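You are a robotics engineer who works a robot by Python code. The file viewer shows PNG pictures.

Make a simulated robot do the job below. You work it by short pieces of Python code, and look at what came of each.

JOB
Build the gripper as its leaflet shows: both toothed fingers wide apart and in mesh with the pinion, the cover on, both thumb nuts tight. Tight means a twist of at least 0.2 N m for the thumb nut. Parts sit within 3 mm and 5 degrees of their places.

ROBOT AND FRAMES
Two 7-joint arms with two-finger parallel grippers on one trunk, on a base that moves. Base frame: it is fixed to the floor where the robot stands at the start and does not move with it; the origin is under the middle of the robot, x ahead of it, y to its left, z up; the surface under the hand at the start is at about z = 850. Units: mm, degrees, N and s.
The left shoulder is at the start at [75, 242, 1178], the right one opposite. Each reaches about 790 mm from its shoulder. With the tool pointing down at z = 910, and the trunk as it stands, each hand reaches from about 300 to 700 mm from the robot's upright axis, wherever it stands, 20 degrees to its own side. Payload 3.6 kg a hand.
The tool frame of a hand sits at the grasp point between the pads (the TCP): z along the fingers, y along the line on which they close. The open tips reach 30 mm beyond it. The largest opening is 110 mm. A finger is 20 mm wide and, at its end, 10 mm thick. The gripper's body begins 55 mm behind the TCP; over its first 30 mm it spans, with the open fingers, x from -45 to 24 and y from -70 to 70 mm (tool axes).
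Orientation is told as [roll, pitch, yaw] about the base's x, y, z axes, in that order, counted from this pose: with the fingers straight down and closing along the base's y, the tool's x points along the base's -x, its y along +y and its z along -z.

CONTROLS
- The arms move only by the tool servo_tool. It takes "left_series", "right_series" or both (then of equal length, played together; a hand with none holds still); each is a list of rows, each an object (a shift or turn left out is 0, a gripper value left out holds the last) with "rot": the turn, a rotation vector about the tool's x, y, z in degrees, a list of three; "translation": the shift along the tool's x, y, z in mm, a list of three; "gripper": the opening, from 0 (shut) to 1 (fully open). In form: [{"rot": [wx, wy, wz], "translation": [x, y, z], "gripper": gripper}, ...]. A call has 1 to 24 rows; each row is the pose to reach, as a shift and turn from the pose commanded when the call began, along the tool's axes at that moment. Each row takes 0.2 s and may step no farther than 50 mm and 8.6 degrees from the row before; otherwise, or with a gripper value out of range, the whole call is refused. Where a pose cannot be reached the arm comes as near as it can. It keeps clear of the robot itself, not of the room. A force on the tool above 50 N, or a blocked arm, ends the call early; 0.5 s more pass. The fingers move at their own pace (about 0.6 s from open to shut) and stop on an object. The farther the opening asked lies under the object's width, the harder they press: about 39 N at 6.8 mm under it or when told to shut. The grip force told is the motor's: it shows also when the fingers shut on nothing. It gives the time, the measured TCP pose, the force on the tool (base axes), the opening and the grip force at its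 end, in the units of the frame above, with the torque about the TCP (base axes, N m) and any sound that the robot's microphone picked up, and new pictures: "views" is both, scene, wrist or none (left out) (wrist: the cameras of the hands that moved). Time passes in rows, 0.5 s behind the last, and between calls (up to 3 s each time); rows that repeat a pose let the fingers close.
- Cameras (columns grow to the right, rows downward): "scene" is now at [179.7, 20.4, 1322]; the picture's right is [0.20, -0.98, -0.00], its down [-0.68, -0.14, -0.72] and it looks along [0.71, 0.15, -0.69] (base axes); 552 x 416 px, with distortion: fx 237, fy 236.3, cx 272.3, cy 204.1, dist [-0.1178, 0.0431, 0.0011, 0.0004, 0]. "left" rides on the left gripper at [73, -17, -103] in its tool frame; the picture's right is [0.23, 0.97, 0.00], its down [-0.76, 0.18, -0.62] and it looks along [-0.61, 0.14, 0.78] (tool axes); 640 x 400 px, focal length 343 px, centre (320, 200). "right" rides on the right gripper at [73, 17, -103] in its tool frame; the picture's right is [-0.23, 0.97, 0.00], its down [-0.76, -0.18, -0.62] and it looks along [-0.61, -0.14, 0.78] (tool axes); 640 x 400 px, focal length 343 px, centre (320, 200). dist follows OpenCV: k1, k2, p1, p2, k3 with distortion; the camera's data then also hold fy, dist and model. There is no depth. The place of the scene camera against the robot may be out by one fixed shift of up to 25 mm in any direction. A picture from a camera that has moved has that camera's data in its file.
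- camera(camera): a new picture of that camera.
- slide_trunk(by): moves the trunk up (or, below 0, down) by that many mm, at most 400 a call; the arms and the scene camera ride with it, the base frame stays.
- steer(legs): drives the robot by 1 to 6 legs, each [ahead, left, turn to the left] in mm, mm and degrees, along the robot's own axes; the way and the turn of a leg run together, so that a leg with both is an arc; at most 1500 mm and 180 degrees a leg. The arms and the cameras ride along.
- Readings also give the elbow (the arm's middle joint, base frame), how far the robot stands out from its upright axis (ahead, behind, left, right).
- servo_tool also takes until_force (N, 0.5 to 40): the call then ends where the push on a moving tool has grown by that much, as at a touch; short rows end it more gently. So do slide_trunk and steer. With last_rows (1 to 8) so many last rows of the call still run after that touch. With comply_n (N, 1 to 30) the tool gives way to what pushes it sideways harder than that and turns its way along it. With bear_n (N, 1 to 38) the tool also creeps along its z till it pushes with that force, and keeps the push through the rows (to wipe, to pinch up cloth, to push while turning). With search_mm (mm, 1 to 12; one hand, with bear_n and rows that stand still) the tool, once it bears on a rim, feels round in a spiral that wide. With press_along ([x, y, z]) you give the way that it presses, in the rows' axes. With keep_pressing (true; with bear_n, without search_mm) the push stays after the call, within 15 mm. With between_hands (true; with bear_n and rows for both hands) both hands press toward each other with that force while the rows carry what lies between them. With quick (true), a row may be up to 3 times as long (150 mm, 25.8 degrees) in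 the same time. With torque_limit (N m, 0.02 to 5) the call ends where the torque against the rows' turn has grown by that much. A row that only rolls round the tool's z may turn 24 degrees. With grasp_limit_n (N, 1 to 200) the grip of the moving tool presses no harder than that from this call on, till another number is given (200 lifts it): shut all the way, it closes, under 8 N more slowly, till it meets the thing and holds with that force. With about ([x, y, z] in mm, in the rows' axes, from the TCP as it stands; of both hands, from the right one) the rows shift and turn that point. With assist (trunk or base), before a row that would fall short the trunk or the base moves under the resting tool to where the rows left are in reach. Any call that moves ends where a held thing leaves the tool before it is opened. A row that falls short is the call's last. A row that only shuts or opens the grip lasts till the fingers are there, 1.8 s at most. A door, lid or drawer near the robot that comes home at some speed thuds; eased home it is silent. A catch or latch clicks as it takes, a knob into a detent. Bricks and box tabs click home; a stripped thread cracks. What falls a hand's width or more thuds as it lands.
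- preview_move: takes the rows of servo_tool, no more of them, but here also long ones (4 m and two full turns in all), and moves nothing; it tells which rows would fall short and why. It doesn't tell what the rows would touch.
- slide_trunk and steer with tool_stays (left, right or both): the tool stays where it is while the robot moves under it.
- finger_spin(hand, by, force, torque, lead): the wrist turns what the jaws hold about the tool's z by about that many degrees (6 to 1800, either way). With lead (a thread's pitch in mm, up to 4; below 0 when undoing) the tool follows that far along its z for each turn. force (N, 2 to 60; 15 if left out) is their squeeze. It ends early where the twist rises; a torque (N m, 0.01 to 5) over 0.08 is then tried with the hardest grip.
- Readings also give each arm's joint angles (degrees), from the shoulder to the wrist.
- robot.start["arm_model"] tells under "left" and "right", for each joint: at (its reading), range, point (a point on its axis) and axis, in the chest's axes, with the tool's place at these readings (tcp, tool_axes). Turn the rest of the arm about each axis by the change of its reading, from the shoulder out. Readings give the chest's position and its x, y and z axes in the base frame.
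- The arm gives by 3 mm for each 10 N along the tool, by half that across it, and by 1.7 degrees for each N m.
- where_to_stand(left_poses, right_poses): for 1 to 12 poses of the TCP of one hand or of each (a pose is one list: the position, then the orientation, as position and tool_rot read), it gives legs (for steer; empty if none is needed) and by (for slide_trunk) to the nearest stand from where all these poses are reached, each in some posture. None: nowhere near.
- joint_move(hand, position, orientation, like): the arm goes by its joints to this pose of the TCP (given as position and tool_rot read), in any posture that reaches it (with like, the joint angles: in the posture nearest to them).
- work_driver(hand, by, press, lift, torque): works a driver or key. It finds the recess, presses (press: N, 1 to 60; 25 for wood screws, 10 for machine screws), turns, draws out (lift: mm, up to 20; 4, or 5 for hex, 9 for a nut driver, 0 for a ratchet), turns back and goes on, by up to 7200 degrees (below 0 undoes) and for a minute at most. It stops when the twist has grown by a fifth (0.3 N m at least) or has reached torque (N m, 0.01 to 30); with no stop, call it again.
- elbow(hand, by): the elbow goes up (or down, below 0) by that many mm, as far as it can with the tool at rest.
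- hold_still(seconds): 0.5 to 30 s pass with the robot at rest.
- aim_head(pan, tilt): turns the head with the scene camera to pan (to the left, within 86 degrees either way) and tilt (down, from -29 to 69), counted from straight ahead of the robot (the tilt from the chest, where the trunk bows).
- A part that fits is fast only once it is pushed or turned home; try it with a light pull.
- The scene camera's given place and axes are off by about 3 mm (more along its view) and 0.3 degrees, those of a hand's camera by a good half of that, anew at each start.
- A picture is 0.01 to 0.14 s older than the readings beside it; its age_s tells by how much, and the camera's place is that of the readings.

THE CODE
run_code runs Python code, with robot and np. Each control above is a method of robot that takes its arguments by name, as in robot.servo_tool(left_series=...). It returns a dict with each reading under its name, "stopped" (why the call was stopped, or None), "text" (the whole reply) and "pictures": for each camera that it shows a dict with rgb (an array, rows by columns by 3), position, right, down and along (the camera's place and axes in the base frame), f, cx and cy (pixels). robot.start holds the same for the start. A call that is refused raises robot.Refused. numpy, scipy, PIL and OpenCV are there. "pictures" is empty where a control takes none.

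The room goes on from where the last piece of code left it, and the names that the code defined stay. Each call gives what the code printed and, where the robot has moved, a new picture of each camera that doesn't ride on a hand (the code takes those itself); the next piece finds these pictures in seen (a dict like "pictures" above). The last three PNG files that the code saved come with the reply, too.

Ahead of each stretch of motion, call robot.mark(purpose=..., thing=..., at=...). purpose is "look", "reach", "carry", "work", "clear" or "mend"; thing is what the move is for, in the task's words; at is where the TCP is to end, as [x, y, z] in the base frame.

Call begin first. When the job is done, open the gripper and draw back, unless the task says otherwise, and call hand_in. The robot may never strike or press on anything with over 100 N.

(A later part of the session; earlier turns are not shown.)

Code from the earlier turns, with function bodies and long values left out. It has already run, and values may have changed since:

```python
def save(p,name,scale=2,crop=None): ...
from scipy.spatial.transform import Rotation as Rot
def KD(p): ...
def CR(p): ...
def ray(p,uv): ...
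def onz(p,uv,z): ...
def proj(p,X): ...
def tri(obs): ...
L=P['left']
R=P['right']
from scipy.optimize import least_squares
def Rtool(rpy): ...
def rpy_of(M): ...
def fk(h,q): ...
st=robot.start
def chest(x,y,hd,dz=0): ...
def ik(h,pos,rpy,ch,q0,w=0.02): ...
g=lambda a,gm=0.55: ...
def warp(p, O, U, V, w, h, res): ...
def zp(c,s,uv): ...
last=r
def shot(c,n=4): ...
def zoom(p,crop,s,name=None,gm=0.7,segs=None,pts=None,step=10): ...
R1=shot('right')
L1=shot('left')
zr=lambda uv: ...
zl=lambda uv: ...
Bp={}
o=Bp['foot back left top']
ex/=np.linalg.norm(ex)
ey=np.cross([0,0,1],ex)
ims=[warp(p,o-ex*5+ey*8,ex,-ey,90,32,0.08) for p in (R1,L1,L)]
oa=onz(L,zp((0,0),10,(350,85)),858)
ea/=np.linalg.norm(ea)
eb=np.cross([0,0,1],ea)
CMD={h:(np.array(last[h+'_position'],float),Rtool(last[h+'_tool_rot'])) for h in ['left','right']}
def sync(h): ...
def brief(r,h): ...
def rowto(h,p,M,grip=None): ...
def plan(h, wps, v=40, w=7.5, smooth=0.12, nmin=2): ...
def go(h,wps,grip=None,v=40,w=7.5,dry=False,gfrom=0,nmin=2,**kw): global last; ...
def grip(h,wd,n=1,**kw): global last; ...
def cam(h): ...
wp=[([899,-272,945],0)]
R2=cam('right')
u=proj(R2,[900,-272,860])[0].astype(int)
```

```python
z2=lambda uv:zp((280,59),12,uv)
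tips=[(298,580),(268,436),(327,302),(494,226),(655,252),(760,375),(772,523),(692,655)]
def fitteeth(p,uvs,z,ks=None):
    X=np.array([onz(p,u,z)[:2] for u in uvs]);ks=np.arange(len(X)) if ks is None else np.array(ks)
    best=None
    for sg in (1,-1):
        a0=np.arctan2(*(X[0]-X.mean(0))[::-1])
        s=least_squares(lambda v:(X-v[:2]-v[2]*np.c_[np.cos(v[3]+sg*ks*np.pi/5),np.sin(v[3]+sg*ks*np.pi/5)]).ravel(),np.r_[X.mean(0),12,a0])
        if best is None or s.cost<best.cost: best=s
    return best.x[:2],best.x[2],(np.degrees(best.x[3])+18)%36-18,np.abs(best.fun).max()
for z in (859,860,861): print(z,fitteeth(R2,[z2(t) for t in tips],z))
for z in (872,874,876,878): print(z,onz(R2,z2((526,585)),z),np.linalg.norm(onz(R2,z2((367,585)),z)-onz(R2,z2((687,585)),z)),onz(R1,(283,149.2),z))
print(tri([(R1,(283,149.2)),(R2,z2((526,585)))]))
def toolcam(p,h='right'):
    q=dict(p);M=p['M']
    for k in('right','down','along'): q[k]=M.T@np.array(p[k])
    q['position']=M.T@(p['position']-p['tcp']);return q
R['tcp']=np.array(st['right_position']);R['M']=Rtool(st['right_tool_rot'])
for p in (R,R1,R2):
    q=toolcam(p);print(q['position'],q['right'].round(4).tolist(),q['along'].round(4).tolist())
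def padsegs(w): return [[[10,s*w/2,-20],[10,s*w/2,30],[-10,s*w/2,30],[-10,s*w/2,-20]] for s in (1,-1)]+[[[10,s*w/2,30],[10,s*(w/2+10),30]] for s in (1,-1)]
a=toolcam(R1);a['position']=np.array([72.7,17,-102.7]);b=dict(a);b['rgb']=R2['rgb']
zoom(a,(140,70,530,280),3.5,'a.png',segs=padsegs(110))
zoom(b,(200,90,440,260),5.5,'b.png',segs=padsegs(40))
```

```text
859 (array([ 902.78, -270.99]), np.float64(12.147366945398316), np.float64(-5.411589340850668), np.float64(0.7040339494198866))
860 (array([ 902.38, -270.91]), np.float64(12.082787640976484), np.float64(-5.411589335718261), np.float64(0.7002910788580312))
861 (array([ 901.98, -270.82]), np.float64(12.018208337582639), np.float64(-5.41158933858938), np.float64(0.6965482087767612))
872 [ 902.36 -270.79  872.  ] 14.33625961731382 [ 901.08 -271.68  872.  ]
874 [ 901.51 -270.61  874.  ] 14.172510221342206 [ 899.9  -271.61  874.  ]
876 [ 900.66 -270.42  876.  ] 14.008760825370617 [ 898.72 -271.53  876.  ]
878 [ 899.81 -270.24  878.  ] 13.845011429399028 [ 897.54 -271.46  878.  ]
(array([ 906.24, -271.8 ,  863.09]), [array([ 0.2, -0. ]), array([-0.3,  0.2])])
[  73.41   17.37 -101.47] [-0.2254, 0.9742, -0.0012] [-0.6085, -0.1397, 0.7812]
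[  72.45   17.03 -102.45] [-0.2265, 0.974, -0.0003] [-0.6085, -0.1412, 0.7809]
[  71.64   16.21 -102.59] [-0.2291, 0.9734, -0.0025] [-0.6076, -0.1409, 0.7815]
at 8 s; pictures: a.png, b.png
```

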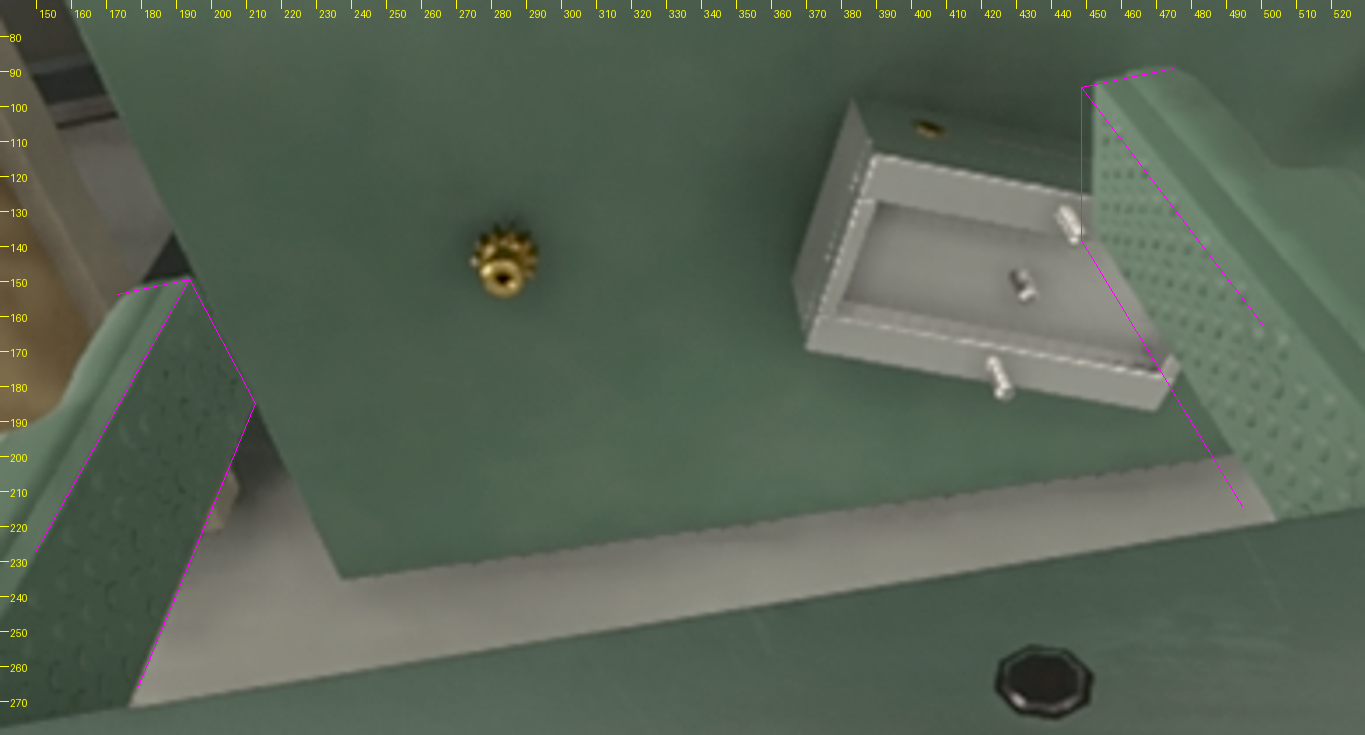

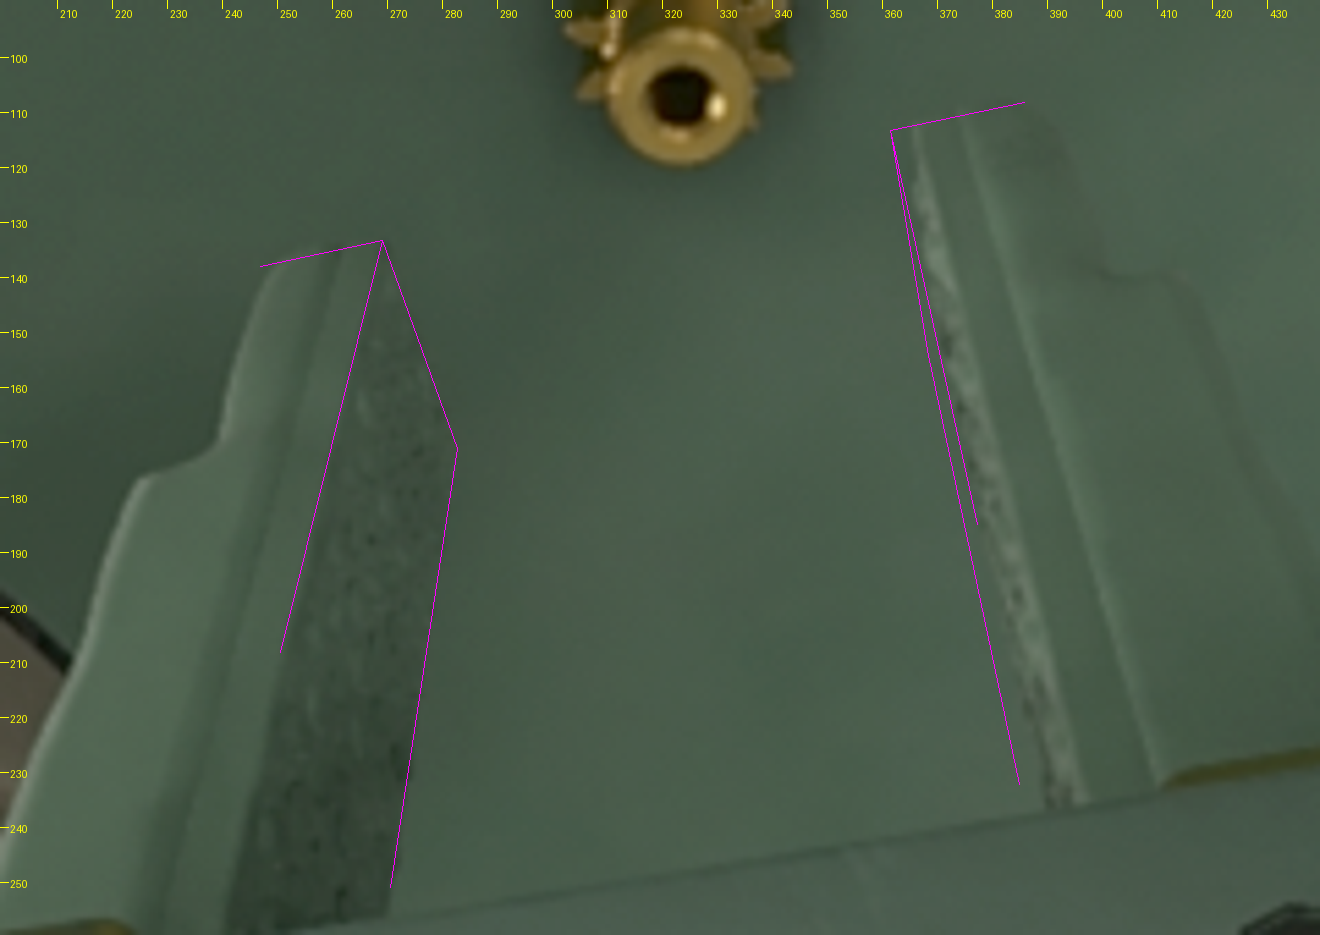

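```python
CT={'right':np.array([72.6,16.9,-102.6]),'left':np.array([72.6,-16.9,-102.6])}
def camaxes(h):
    s=1 if h=='right' else -1
    al=np.array([-0.6078,-0.1413*s,0.7814]);al/=np.linalg.norm(al)
    rt=np.array([al[1],-al[0],0]);rt/=np.linalg.norm(rt)
    return np.c_[rt,np.cross(al,rt),al]
def tcp_of(p,h='right'):
    U_,_,V_=np.linalg.svd(CR(p)@camaxes(h).T);M=U_@V_
    return p['position']-M@CT[h],M
def rep(p,h='right'):
    t,M=tcp_of(p,h);print('cam-tcp',t,rpy_of(M),' minus cmd',t-p['cmd'][0] if 'cmd' in p else None,' minus read',t-p['tcp'])
for p in (R,R1,R2): rep(p)
go('right',[([901.2,-271.7,893],0)],grip=30,v=25)
R3=cam('right');rep(R3)
u=proj(R3,[902,-271,862])[0].astype(int);print(u)
zoom(R3,(u[0]-60,u[1]-40,u[0]+60,u[1]+60),10,'b.png',pts=[[902.36,-270.8,872]])
```

```text
cam-tcp [ 427.68 -193.73 1142.2 ] [ 0.06  0.06 -0.04]  minus cmd None  minus read [-0.72  0.67 -1.1 ]
cam-tcp [ 753.77 -246.98 1143.31] [ 0.01  0.15 21.6 ]  minus cmd None  minus read [ 0.17  0.22 -0.09]
cam-tcp [ 900.45 -272.02  944.57] [-0.15 -0.02  0.04]  minus cmd [ 1.45 -0.02 -0.43]  minus read [ 0.95 -0.62 -0.03]
t 9.4 stop: None pos [901.3, -270.6, 894.3] rot [-0.3, 0.1, 0.2] F [-0.5, -0.2, 0.2] T [0.0, -0.03, 0.0] w 30.1 gf 0.1 q [93.1, 42.2, -98.4, 82.0, -120.2, 92.5, -145.8] elb [745.8, -501.0, 1148.5]
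  > right joints allow a turn about the tool's z of: [340.0, -30.0]
cam-tcp [ 901.72 -272.02  893.14] [-0.22  0.18  0.14]  minus cmd [ 0.52 -0.32  0.14]  minus read [ 0.42 -1.42 -1.16]
[322 142]
at 9 s; pictures: scene, b.png
```

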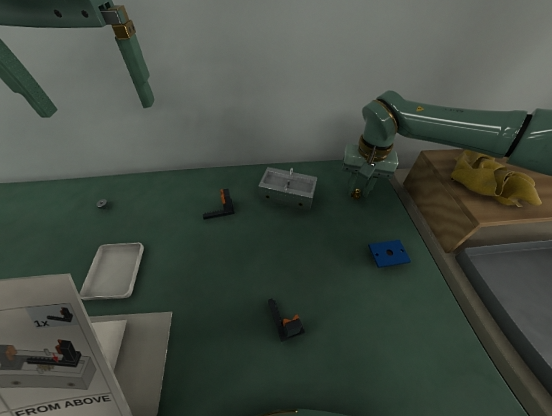

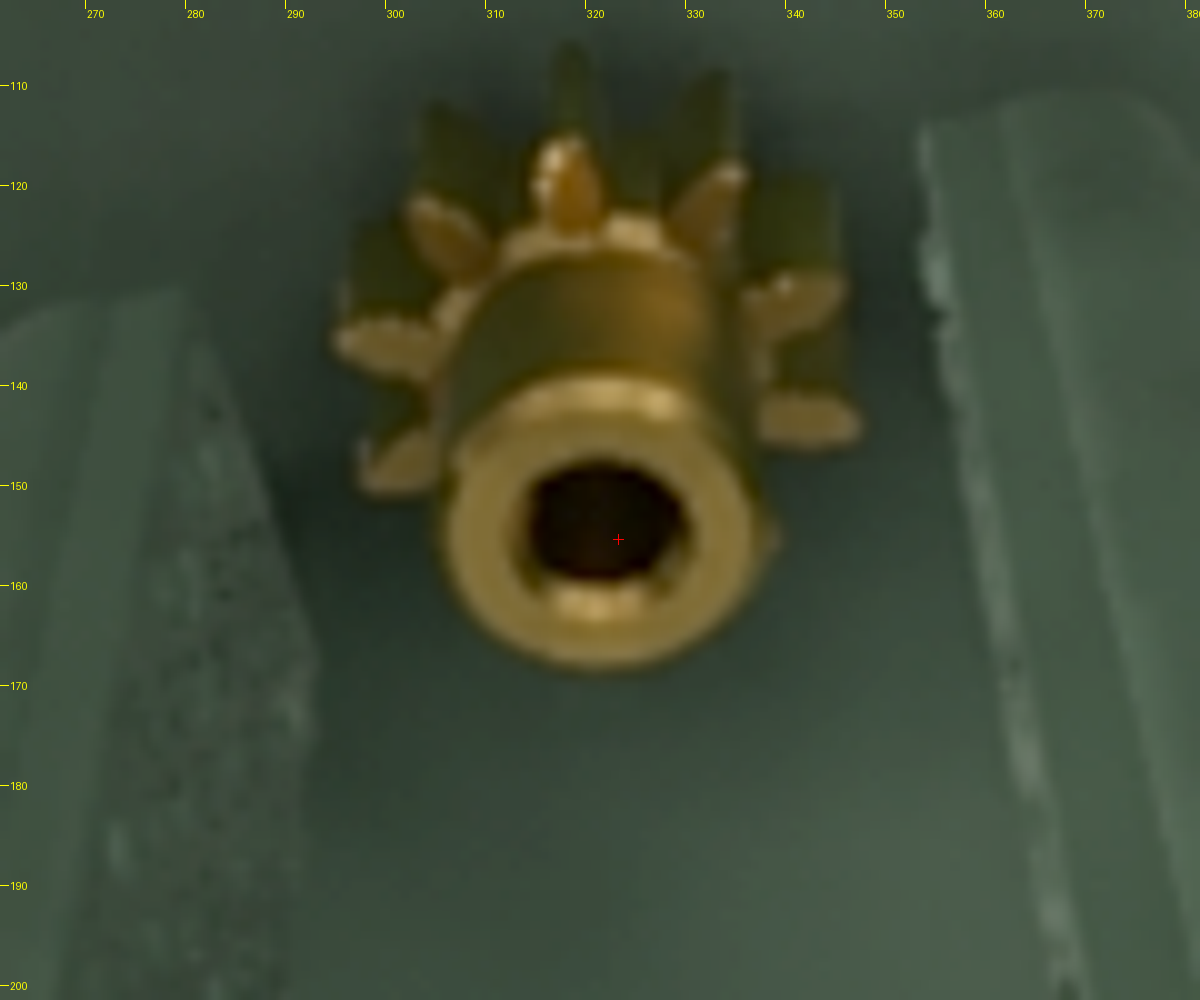

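```python
grip('right',0)
R4=cam('right')
zoom(R4,(262,102,382,202),8,'a.png')
if 9<last['right_grip_width']<16:
    robot.mark(purpose='carry',thing='pinion',at=[863.5,-98.5,933])
    go('right',[([900,-268,945],0),([888,-215,985],1),([863,-99,982],2.4)])
    R5=cam('right');rep(R5);save(R5,'b.png',2)
```

```text
t 9.9 stop: None pos [900.2, -270.4, 894.2] rot [-0.1, -0.4, 0.2] F [0.7, -1.3, -0.6] T [-0.03, -0.01, -0.01] w 12.7 gf 38.7 q [93.0, 42.5, -98.4, 82.7, -120.6, 92.2, -145.2] elb [745.0, -505.5, 1149.9]
  > left_mean force: [0.02, -0.16, 0.3]
  > right_mean force: [-0.15, 0.28, 0.13]
  > right joints allow a turn about the tool's z of: [340.0, -30.0]
t 11.9 stop: None pos [862.7, -99.8, 982.6] rot [0.2, -0.3, 2.3] F [-0.6, -0.4, -0.5] T [0.01, -0.02, 0.01] w 12.7 gf 38.9 q [101.4, 17.1, -95.5, 69.3, -118.9, 104.2, -141.5] elb [749.9, -369.3, 1189.4]
  > right joints allow a turn about the tool's z of: [330.0, -30.0]
cam-tcp [863.37 -99.05 982.61] [ 0.18 -0.21  2.29]  minus cmd [ 0.37 -0.05  0.61]  minus read [0.67 0.75 0.01]
at 12 s; pictures: scene, a.png, b.png
```

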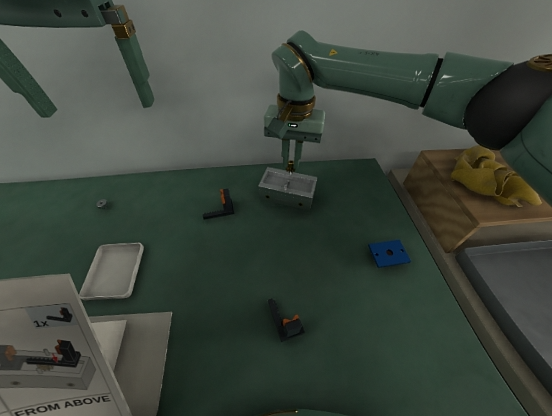

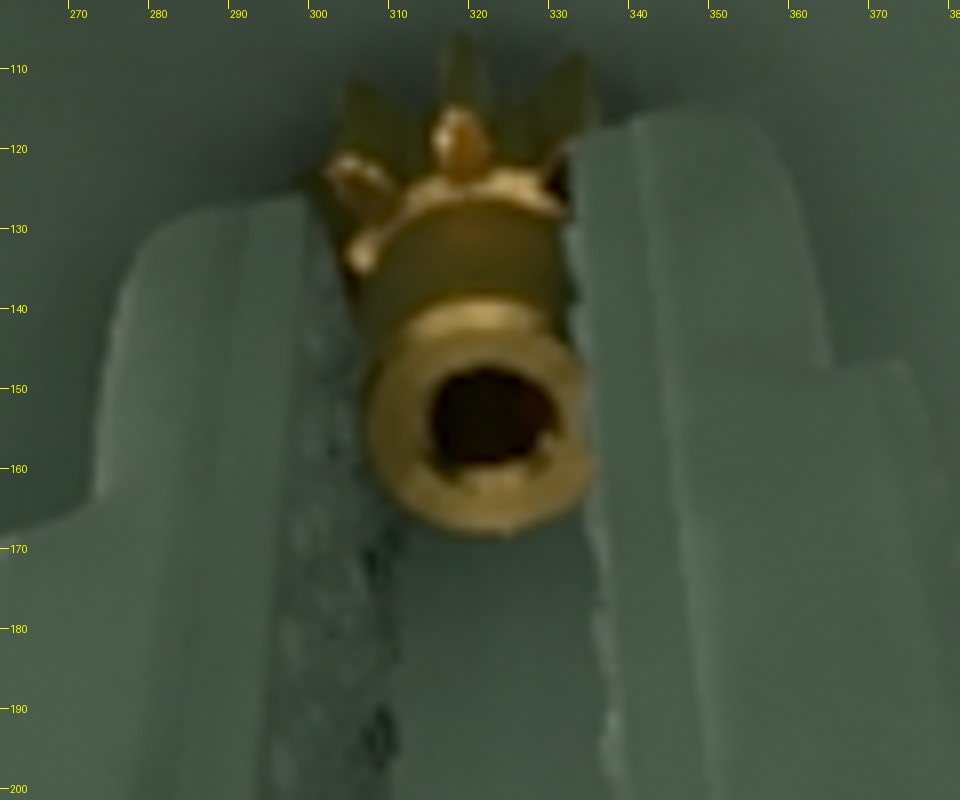

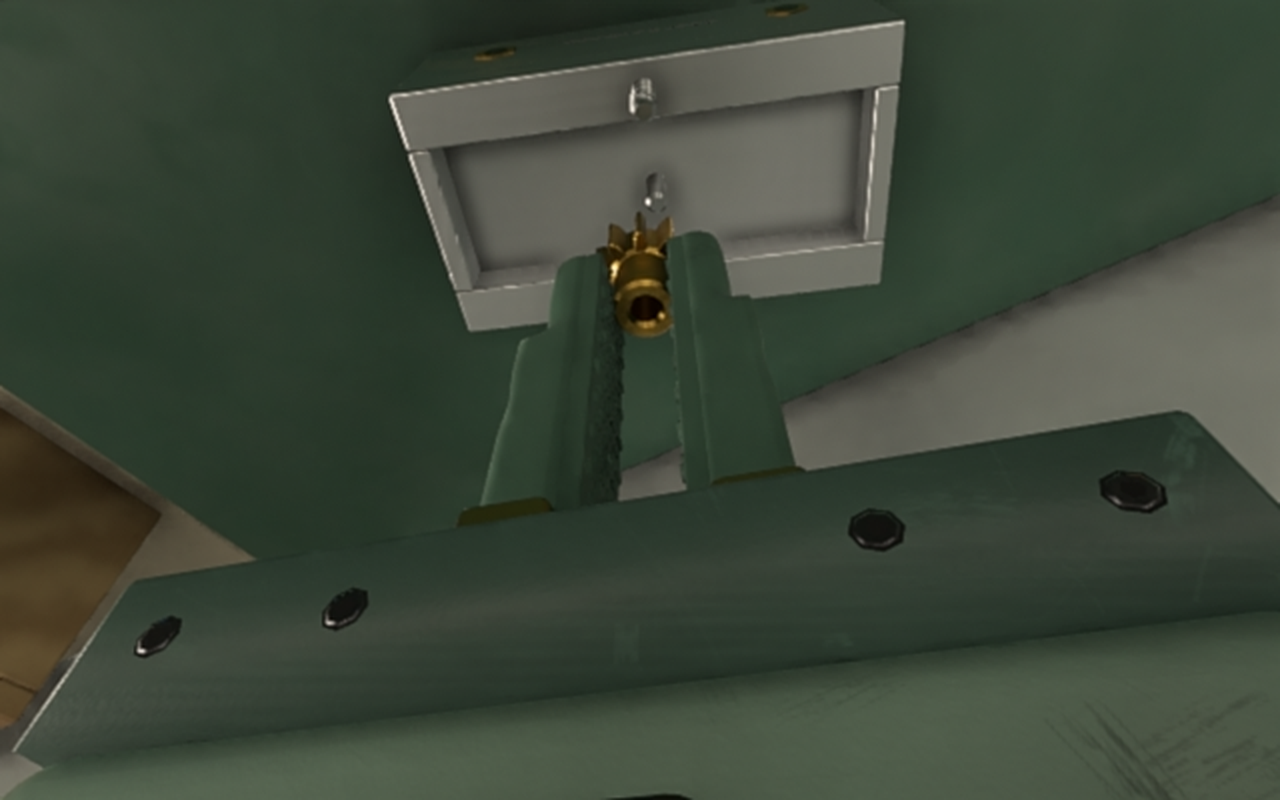

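```python
zoom(R5,(185,35,275,175),8,'a.png',.9)
zoom(R5,(380,0,470,150),8,'b.png',.9)
zoom(R5,(285,30,365,175),8,'c.png',.9)
```

```text
at 12 s; pictures: a.png, b.png, c.png
```

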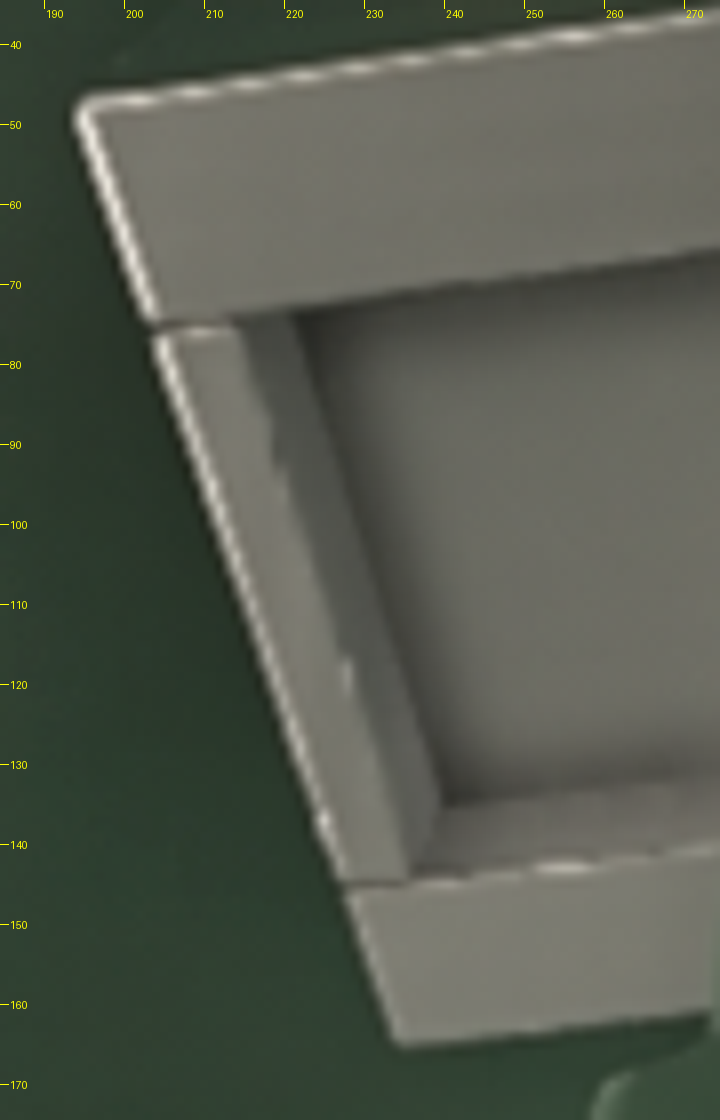

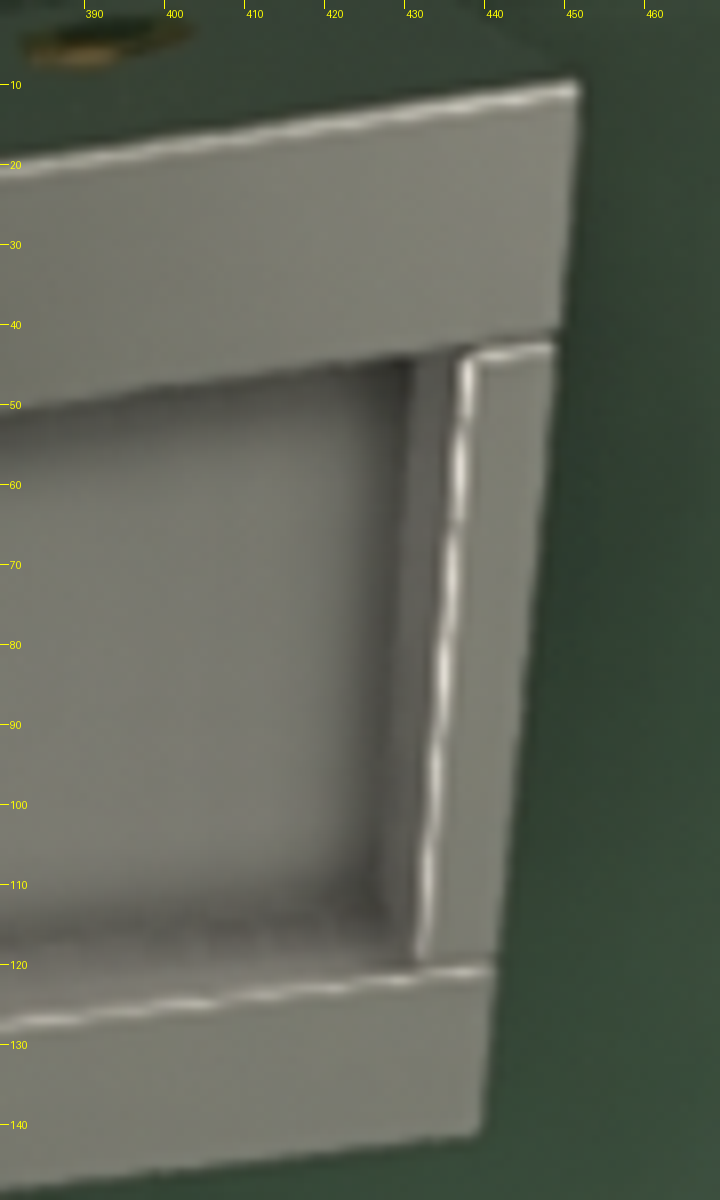

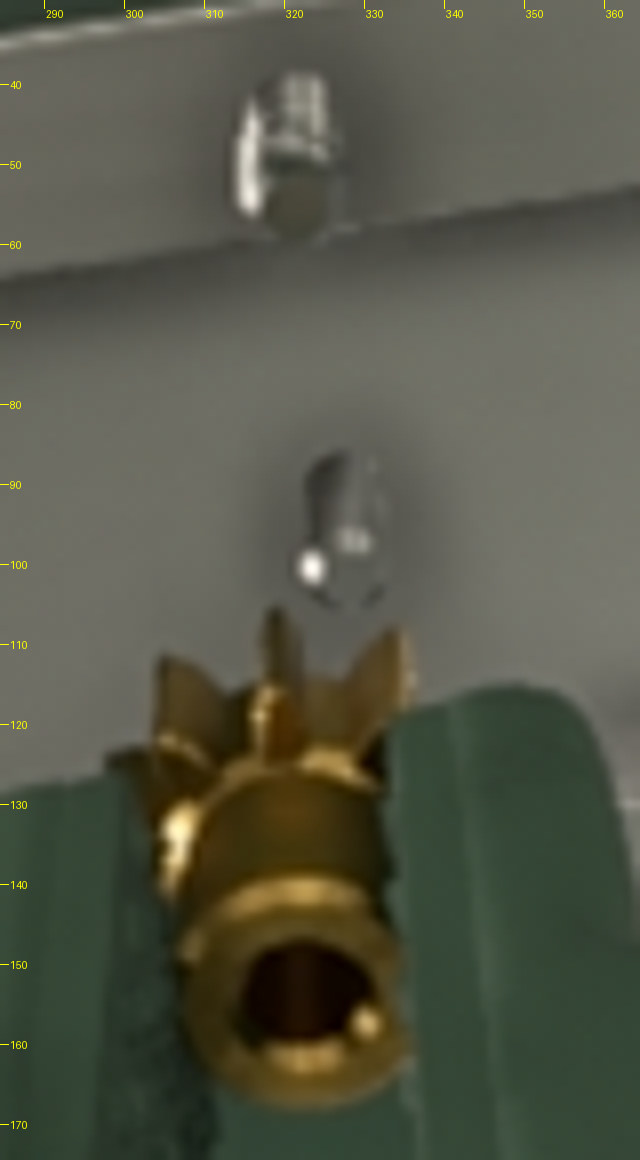

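```python
za=lambda uv:zp((185,35),8,uv);zb=lambda uv:zp((380,0),8,uv);zc=lambda uv:zp((285,30),8,uv)
outer=[za((72,102)),za((395,1048)),zb((480,1134)),zb((582,80))]
inner=[za((235,318)),za((412,880)),zb((415,968)),zb((461,345))]
for z in (899,900,901):
  for nm,c in (('outer',outer),('inner',inner)):
    X=np.array([onz(R5,u,z) for u in c]);d=(X[2]+X[3]-X[0]-X[1])/2;e=(X[1]+X[2]-X[0]-X[3])/2
    print(z,nm,X.mean(0),np.linalg.norm(d).round(2),np.linalg.norm(e).round(2),np.degrees(np.arctan2(d[1],d[0]))-90,np.degrees(np.arctan2(e[1],e[0])))
print('pin top',onz(R5,zc((342,572)),903),tri([(R5,zc((342,572))),(L1,zp((0,0),8,(543,530))),(R1,zp((355,90),9,(708,577)))]))
print('stud top',onz(R5,zc((295,205)),916.5))
for z in (889,890,891): print('floor corner',onz(R5,za((440,808)),z),onz(R5,inner[1],900))
t5,M5=tcp_of(R5)
for dz in (20.5,21.5,22.5): print('hub',onz(R5,zc((307,1000)),t5[2]-dz)-t5)
z3=lambda uv:zp((262,102),10,uv)
t3,M3=tcp_of(R3)
for z in (859,860): print(fitteeth(R3,[z3(t) for t in [(360,482),(333,340),(412,200),(565,138),(740,166),(843,285),(861,425),(778,545)]],z),t3)
print(onz(R3,z3((601,530)),872),np.linalg.norm(onz(R3,z3((443,530)),872)-onz(R3,z3((759,530)),872)))
c=onz(R5,zc((307,1000)),t5[2]-21.3)
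for t in [(163,655),(275,605),(398,627)]:
    d=onz(R5,zc(t),t5[2]-43.2)-c;print(np.hypot(*d[:2]),(np.degrees(np.arctan2(d[1],d[0]))+18)%36-18)
```

```text
899 outer [865.64 -94.86 899.  ] 129.65 72.32 -3.189126253754864 -3.315958388367871
899 inner [865.51 -94.94 899.  ] 117.89 43.2 -3.1146748484985096 -3.4182640083351803
900 outer [865.23 -94.81 900.  ] 128.95 71.93 -3.1891262537548357 -3.3159583883678874
900 inner [865.11 -94.89 900.  ] 117.25 42.97 -3.114674848498481 -3.4182640083351727
901 outer [864.82 -94.76 901.  ] 128.25 71.54 -3.1891262537548215 -3.3159583883678803
901 inner [864.7  -94.84 901.  ] 116.62 42.73 -3.1146748484984954 -3.4182640083351554
pin top [865.35 -95.02 903.  ] (array([864.52, -97.22, 901.85]), [array([-4.2, -1.5]), array([1.5, 1. ]), array([0.5, 0.9])])
stud top [837.09 -93.1  916.5 ]
floor corner [ 883.12 -154.57  889.  ] [ 883.33 -154.83  900.  ]
floor corner [ 882.64 -154.22  890.  ] [ 883.33 -154.83  900.  ]
floor corner [ 882.16 -153.87  891.  ] [ 883.33 -154.83  900.  ]
hub [ -0.12   1.34 -20.5 ]
hub [  0.48   1.24 -21.5 ]
hub [  1.08   1.14 -22.5 ]
(array([ 901.93, -271.51]), np.float64(11.922566072547102), np.float64(-5.698434982059766), np.float64(0.2600830910471075)) [ 901.72 -272.02  893.14]
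(array([ 901.4 , -271.39]), np.float64(11.835476476980292), np.float64(-5.698434986651577), np.float64(0.2581832908202344)) [ 901.72 -272.02  893.14]
[ 901.77 -271.41  872.  ] 13.194961821036934
12.215798856995296 -6.28131936648856
12.339380429897389 -3.2645216998976423
12.131312342435557 -0.5319855417621966
at 12 s; pictures: none, as the robot has not moved
```

```python
from scipy.ndimage import map_coordinates
def Rz(a): return Rot.from_euler('z',a,degrees=True).as_matrix()
def place(v,X): return np.array(X,float)@Rz(v[3]).T+np.array(v[:3])
def rect(a,b,z=0): return [[-a,-b,z],[a,-b,z],[a,b,z],[-a,b,z],[-a,-b,z]]
def fitH(p,v0,rng=6,fixz=False):
    im=p['rgb'].astype(float);lum=(im[...,0]+im[...,2])/2;gr=(im[...,1]-lum)/(im[...,1]+5)
    c=np.array(rect(36,64.5),float);v=np.array(v0,float)
    for it in range(3):
        A=[];B=[];Q=[]
        for i in range(4):
            n=int(np.linalg.norm(c[i+1]-c[i])/1.5)
            for t in np.linspace(.03,.97,n):
                X=c[i]+(c[i+1]-c[i])*t;e=(c[i+1]-c[i]);e/=np.linalg.norm(e);out=np.array([e[1],-e[0],0])
                u,u2,u3=proj(p,place(v,[X,X+e,X+out]));tg=(u2-u)/np.linalg.norm(u2-u);nn=np.array([tg[1],-tg[0]]);nn*=np.sign(nn@(u3-u))
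                s=np.arange(-rng-3,rng+3.01,.25);q=u+s[:,None]*nn
                if q[:,0].min()<0 or q[:,1].min()<0 or q[:,0].max()>639 or q[:,1].max()>399: continue
                l=map_coordinates(lum,q[:,::-1].T,order=1);gg=map_coordinates(gr,q[:,::-1].T,order=1)
                d=l[8:-16]-l[16:-8];ok=(gg[:-24]<.1)&(gg[24:]>.12)&(l[:-24]>65)
                d=d*ok;k=np.argmax(d)
                if d[k]<18: continue
                lo=l[k+24];hi=l[k];mid=(lo+hi)/2
                j=k+24
                while j>k and l[j]<mid: j-=1
                so=s[j]+.25*(l[j]-mid)/max(l[j]-l[j+1],1e-6) if j<k+24 else s[k+12]
                A.append(X);B.append(nn);Q.append(u+so*nn)
        A=np.array(A);B=np.array(B);Q=np.array(Q)
        f=lambda w:np.r_[((proj(p,place(w,A))-Q)*B).sum(1),(w[2]-v0[2])*(100 if fixz else .05)]
        s=least_squares(f,v,loss='linear' if fixz else 'soft_l1',f_scale=.4);v=s.x;rng=3
    return v,len(A),np.median(np.abs(s.fun)).round(2)
def Hsegs(v): return [place(v,rect(36,64.5)),place(v,rect(21.5,58.6))]+[place(v,[[x,0,z0],[x,0,z1]]) for x,z0,z1 in((-29,0,16.5),(29,0,16.5),(0,-10,3))]
print('R5',fitH(R5,[865.2,-94.8,900,-3.2]),'R1',fitH(R1,[863.4,-98,900,-3.2]),'L1',fitH(L1,[863.4,-98,900,-3.2]))
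go('right',[([864.4,-96.1,949],2.4)],v=20)
R6=cam('right');rep(R6);t6,M6=tcp_of(R6)
H,n,e=fitH(R6,[865.2,-94.8,900,-3.2]);print(H,n,e)
pinT=M5.T@(c-t5);print('pin in tool',pinT,'base of pinion',t6+M6@(pinT+[0,0,22]))
zoom(R6,(150,20,490,220),4,'a.png',segs=Hsegs(H))
L2=shot('left');zoom(L2,(0,0,160,140),7,'b.png')
```

```text
R5 (array([864.95, -94.89, 900.37,  -3.21]), 227, np.float64(0.09)) R1 (array([ 860.1 , -101.82,  906.6 ,   -3.13]), 156, np.float64(0.09)) L1 (array([857.26, -94.29, 909.78,  -3.15]), 206, np.float64(0.13))
t 12.9 stop: None pos [865.2, -97.3, 949.6] rot [0.2, -0.3, 2.3] F [0.3, -0.4, 0.2] T [0.01, -0.03, 0.0] w 12.7 gf 39.4 q [97.9, 16.3, -96.1, 67.6, -119.6, 100.6, -140.5] elb [752.4, -364.1, 1170.6]
  > right joints allow a turn about the tool's z of: [330.0, -30.0]
cam-tcp [865.32 -97.08 950.35] [ 0.3  -0.19  2.25]  minus cmd [ 0.92 -0.98  1.35]  minus read [0.12 0.22 0.75]
[865.17 -94.98 900.13  -3.27] 224 0.1
pin in tool [-0.34  1.18 21.31] base of pinion [865.74 -95.66 907.05]
at 13 s; pictures: scene, a.png, b.png
```

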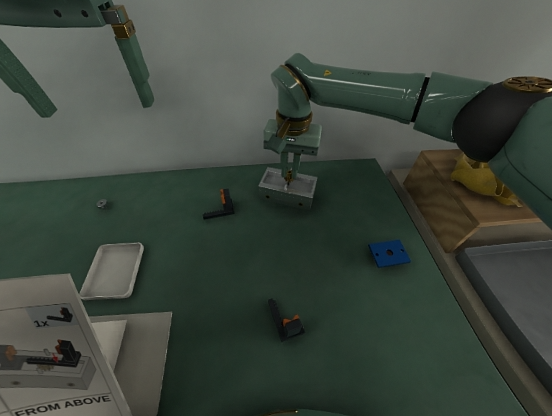

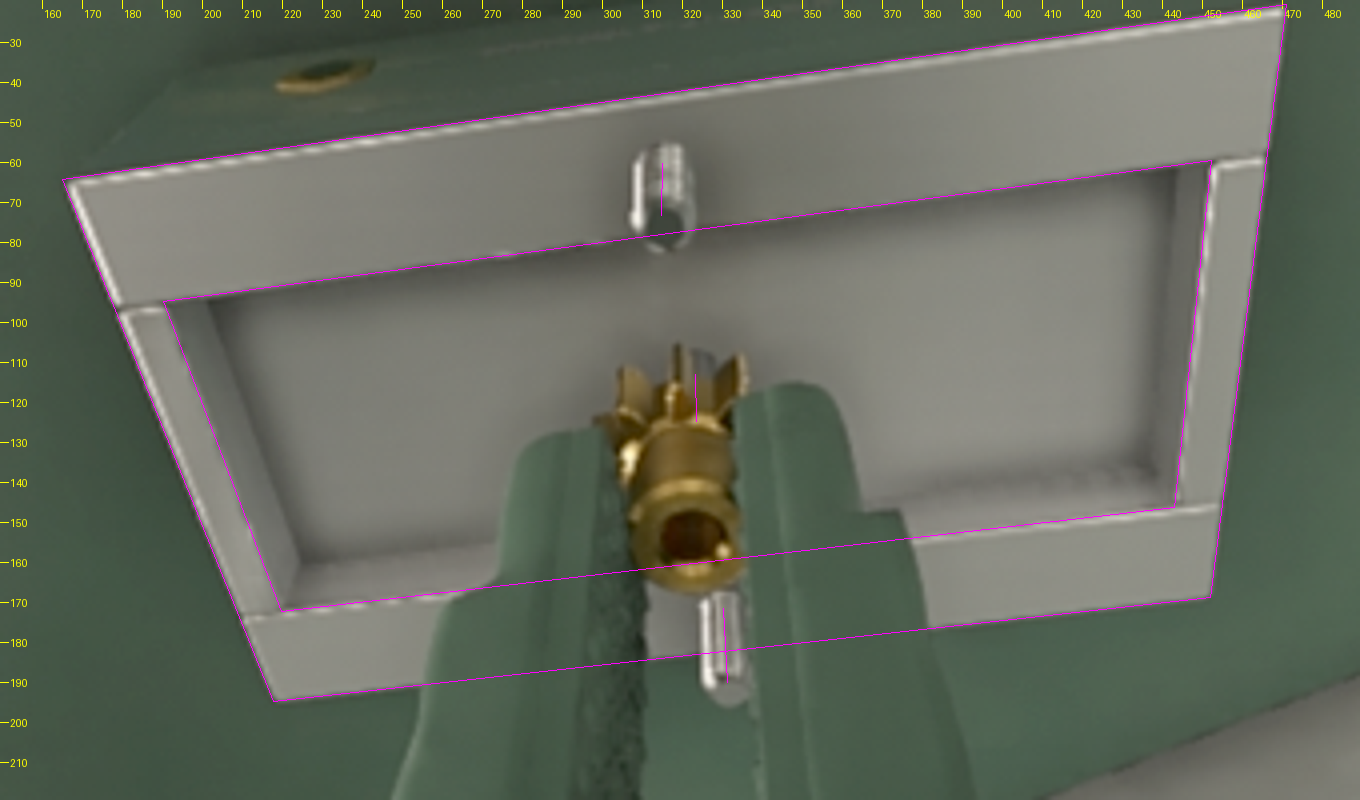

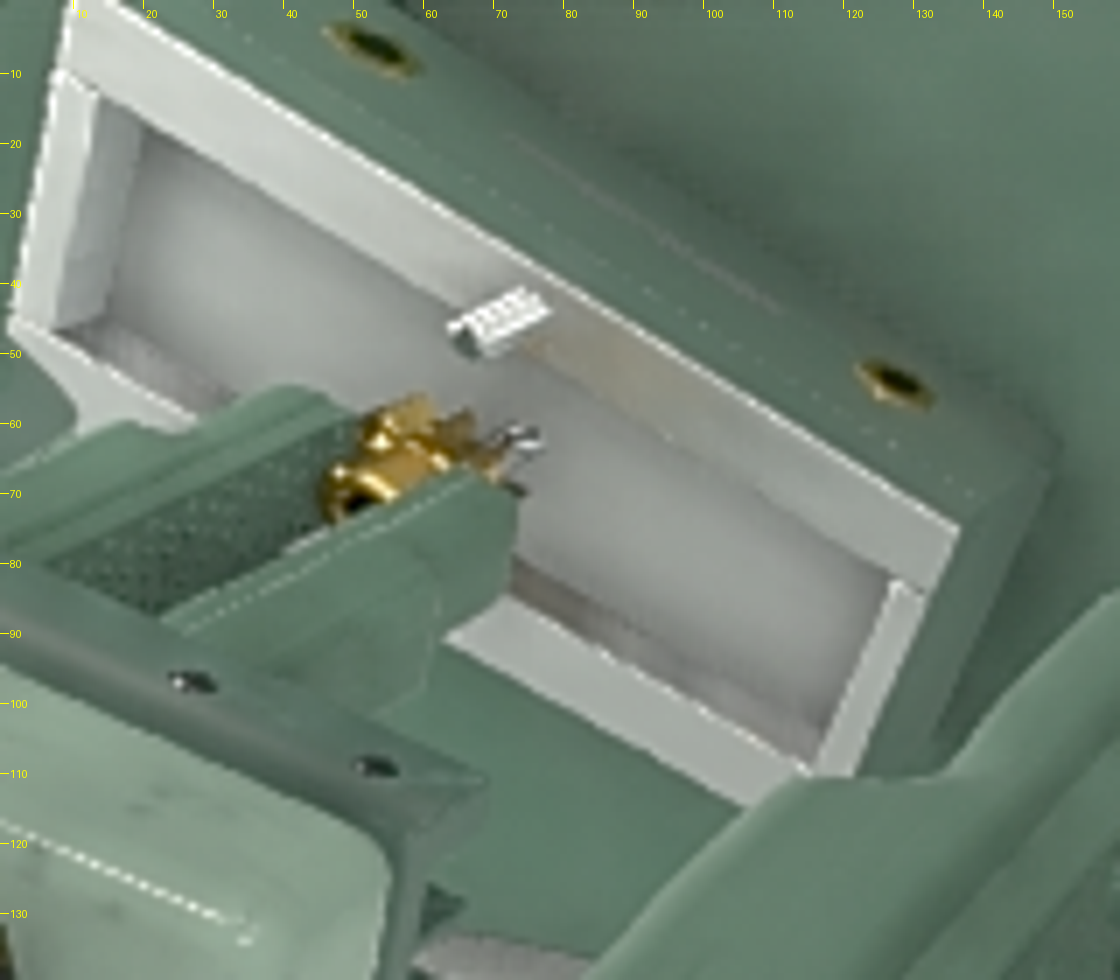

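```python
def line(h,pts,yaw=None,M=None,grip=None,**kw):
    global last
    M=CMD[h][1] if (M is None and yaw is None) else (M if M is not None else Rtool([0,0,yaw] if np.isscalar(yaw) else yaw))
    rows=[rowto(h,p,M,grip) for p in pts]
    last=robot.servo_tool(**{h+'_series':rows},**kw)
    CMD[h]=(np.array(pts[-1],float),M)
    if last['stopped'] or 'bear_n' in kw or 'comply_n' in kw: CMD[h]=(np.array(last[h+'_position'],float),M)
    brief(last,h);return last
line('right',[[863.9,-95.4,z] for z in (947.5,945,942.5,940,937,934,932,930.5)],until_force=5)
R7=cam('right');rep(R7);t7,M7=tcp_of(R7)
H7,n,e=fitH(R7,H);print(H7,n,e,'base of pinion',t7+M7@(pinT+[0,0,22]))
zoom(R7,(262,62,382,222),7,'a.png')
```

```text
t 14.4 stop: stopped in row 5 (right hand): the force on the tool changed by as much as was asked; the commanded pose now lies on the row's line, as far along as the tool got pos [865.1, -95.7, 945.3] rot [0.2, -0.3, 2.3] F [0.4, 0.2, -0.6] T [0.0, -0.04, -0.01] w 12.7 gf 38.5 q [97.5, 16.1, -96.2, 67.3, -119.7, 100.0, -140.3] elb [749.8, -359.9, 1167.8]
  > right joints allow a turn about the tool's z of: [330.0, -30.0]
  > stopped in row 5 (right hand): the force on the tool changed by as much as was asked; the commanded pose now lies on the row's line, as far along as the tool got
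cam-tcp [863.99 -96.79 944.3 ] [ 0.19 -0.28  2.24]  minus cmd [-1.11 -1.09 -1.  ]  minus read [-1.11 -1.09 -1.  ]
[864.16 -95.55 898.67  -3.24] 225 0.11 base of pinion [864.49 -95.44 901.  ]
at 14 s; pictures: scene, a.png
```

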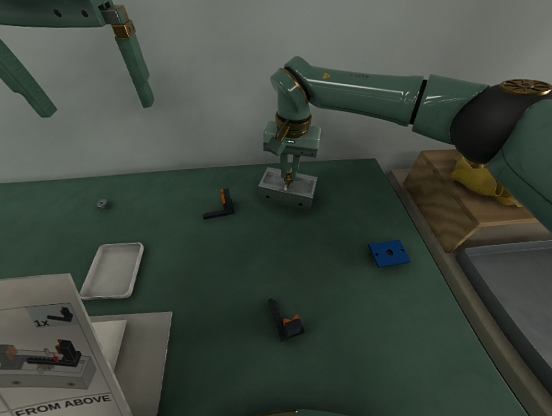

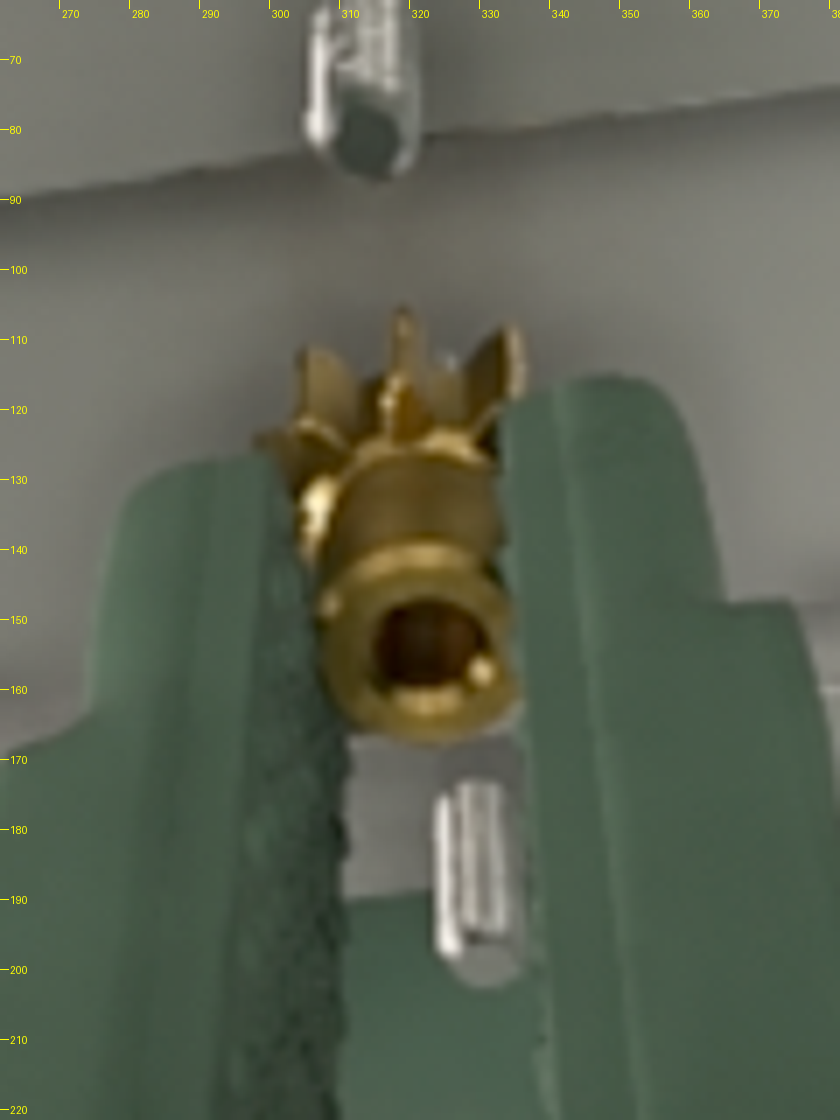

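```python
def search(h,mm=2,n=8,**kw):
    global last
    last=robot.servo_tool(**{h+'_series':[{'translation':[0,0,0]}]*2},bear_n=n,search_mm=mm,**kw)
    CMD[h]=(np.array(last[h+'_position'],float),CMD[h][1]);brief(last,h);return last
robot.mark(purpose='work',thing='pinion',at=[865,-96,933])
search('right',2,8)
R8=cam('right');rep(R8);t8,M8=tcp_of(R8)
H8,n,e=fitH(R8,H);print(H8,n,e,'base of pinion',t8+M8@(pinT+[0,0,22])-H8[:3])
zoom(R8,(262,62,382,222),7,'a.png')
```

```text
t 32.8 stop: None pos [862.8, -96.3, 929.4] rot [0.2, -0.5, 1.9] F [1.7, -0.5, 8.1] T [-0.04, 0.0, 0.04] w 12.7 gf 39.5 q [97.0, 15.6, -98.5, 66.8, -118.0, 96.9, -138.6] elb [753.6, -359.5, 1164.5]
  > left_mean force: [-0.05, 0.02, -0.04]
  > right_mean force: [0.87, -0.26, 7.02]
  > right joints allow a turn about the tool's z of: [330.0, -30.0]
  > the right tool went since the first touch: [-0.7, -0.1, 0.0]
cam-tcp [863.96 -95.28 929.69] [ 0.08 -0.48  1.85]  minus cmd [1.16 1.02 0.29]  minus read [1.16 1.02 0.29]
[863.2  -94.06 898.93  -3.64] 223 0.11 base of pinion [  1.41   0.04 -12.54]
at 33 s; pictures: scene, a.png
```

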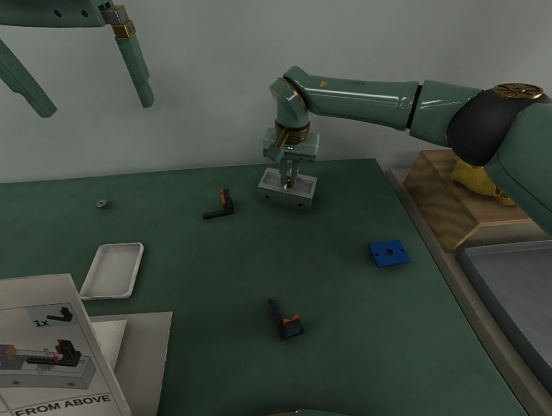

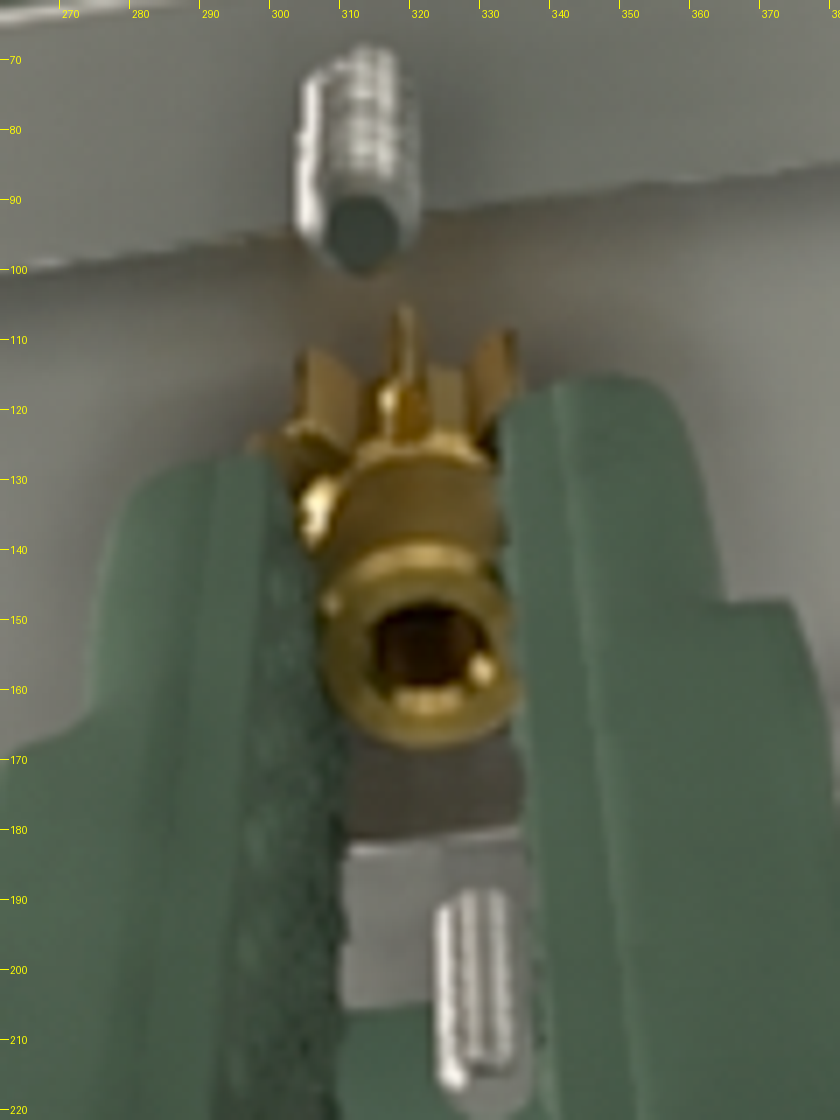

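```python
robot.mark(purpose='clear',thing='pinion',at=[862,-96,985])
p0=CMD['right'][0].copy()
line('right',[p0+[0,0,z] for z in (1,2,2.5,15,40,56)],grip=44)
R9=cam('right');rep(R9)
H9,n,e=fitH(R9,H);print(H9,n,e)
u=proj(R9,H9[:3])[0].astype(int);print(u)
teeth=lambda v,ph=0,z=-1:place(v,[[12*np.cos(a),12*np.sin(a),z] for a in np.radians(np.arange(10)*36+ph)])
zoom(R9,(u[0]-40,u[1]-35,u[0]+40,u[1]+45),12,'a.png',pts=teeth(H9))
def pv(h,wps,v=120,w=25):
    pl=plan(h,wps,v,w);print(len(pl),robot.preview_move(**{h+'_series':[rowto(h,q[:3],Rtool(q[3:])) for q in pl[:24]]})['text'])
A0p=np.array([522.7,-155.5,860,32.3]);gA=place(A0p,[9,-21.3,0]);print(gA)
pv('right',[([gA[0],gA[1],965],-147.7),([gA[0],gA[1],902],-147.7),([gA[0],gA[1],985],-147.7),([867,-45,985],86.8),([867,-45,940],86.8)])
```

```text
t 34.5 stop: None pos [865.2, -97.0, 983.9] rot [0.1, 0.0, 2.5] F [-0.8, 0.0, -0.5] T [-0.03, -0.01, 0.01] w 43.6 gf 0.0 q [103.1, 16.0, -98.5, 67.5, -115.2, 102.4, -141.9] elb [748.2, -362.3, 1199.3]
  > right joints allow a turn about the tool's z of: [330.0, -30.0]
cam-tcp [865.73 -97.41 983.63] [0.03 0.13 2.47]  minus cmd [ 2.93 -1.11 -1.77]  minus read [ 0.53 -0.41 -0.27]
[863.73 -95.64 900.37  -3.39] 231 0.1
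[322  93]
[ 541.69 -168.69  860.  ]
14 right hand would fall short: row 10, 11, 12, 13, 14 (row 10: joint 7 at its end (1 is at the shoulder); short by 17.0 mm and 75.0 degrees; another posture of the arm reaches the last pose; with assist the robot looks for a place from which the rows are in reach)
at 35 s; pictures: scene, a.png
```

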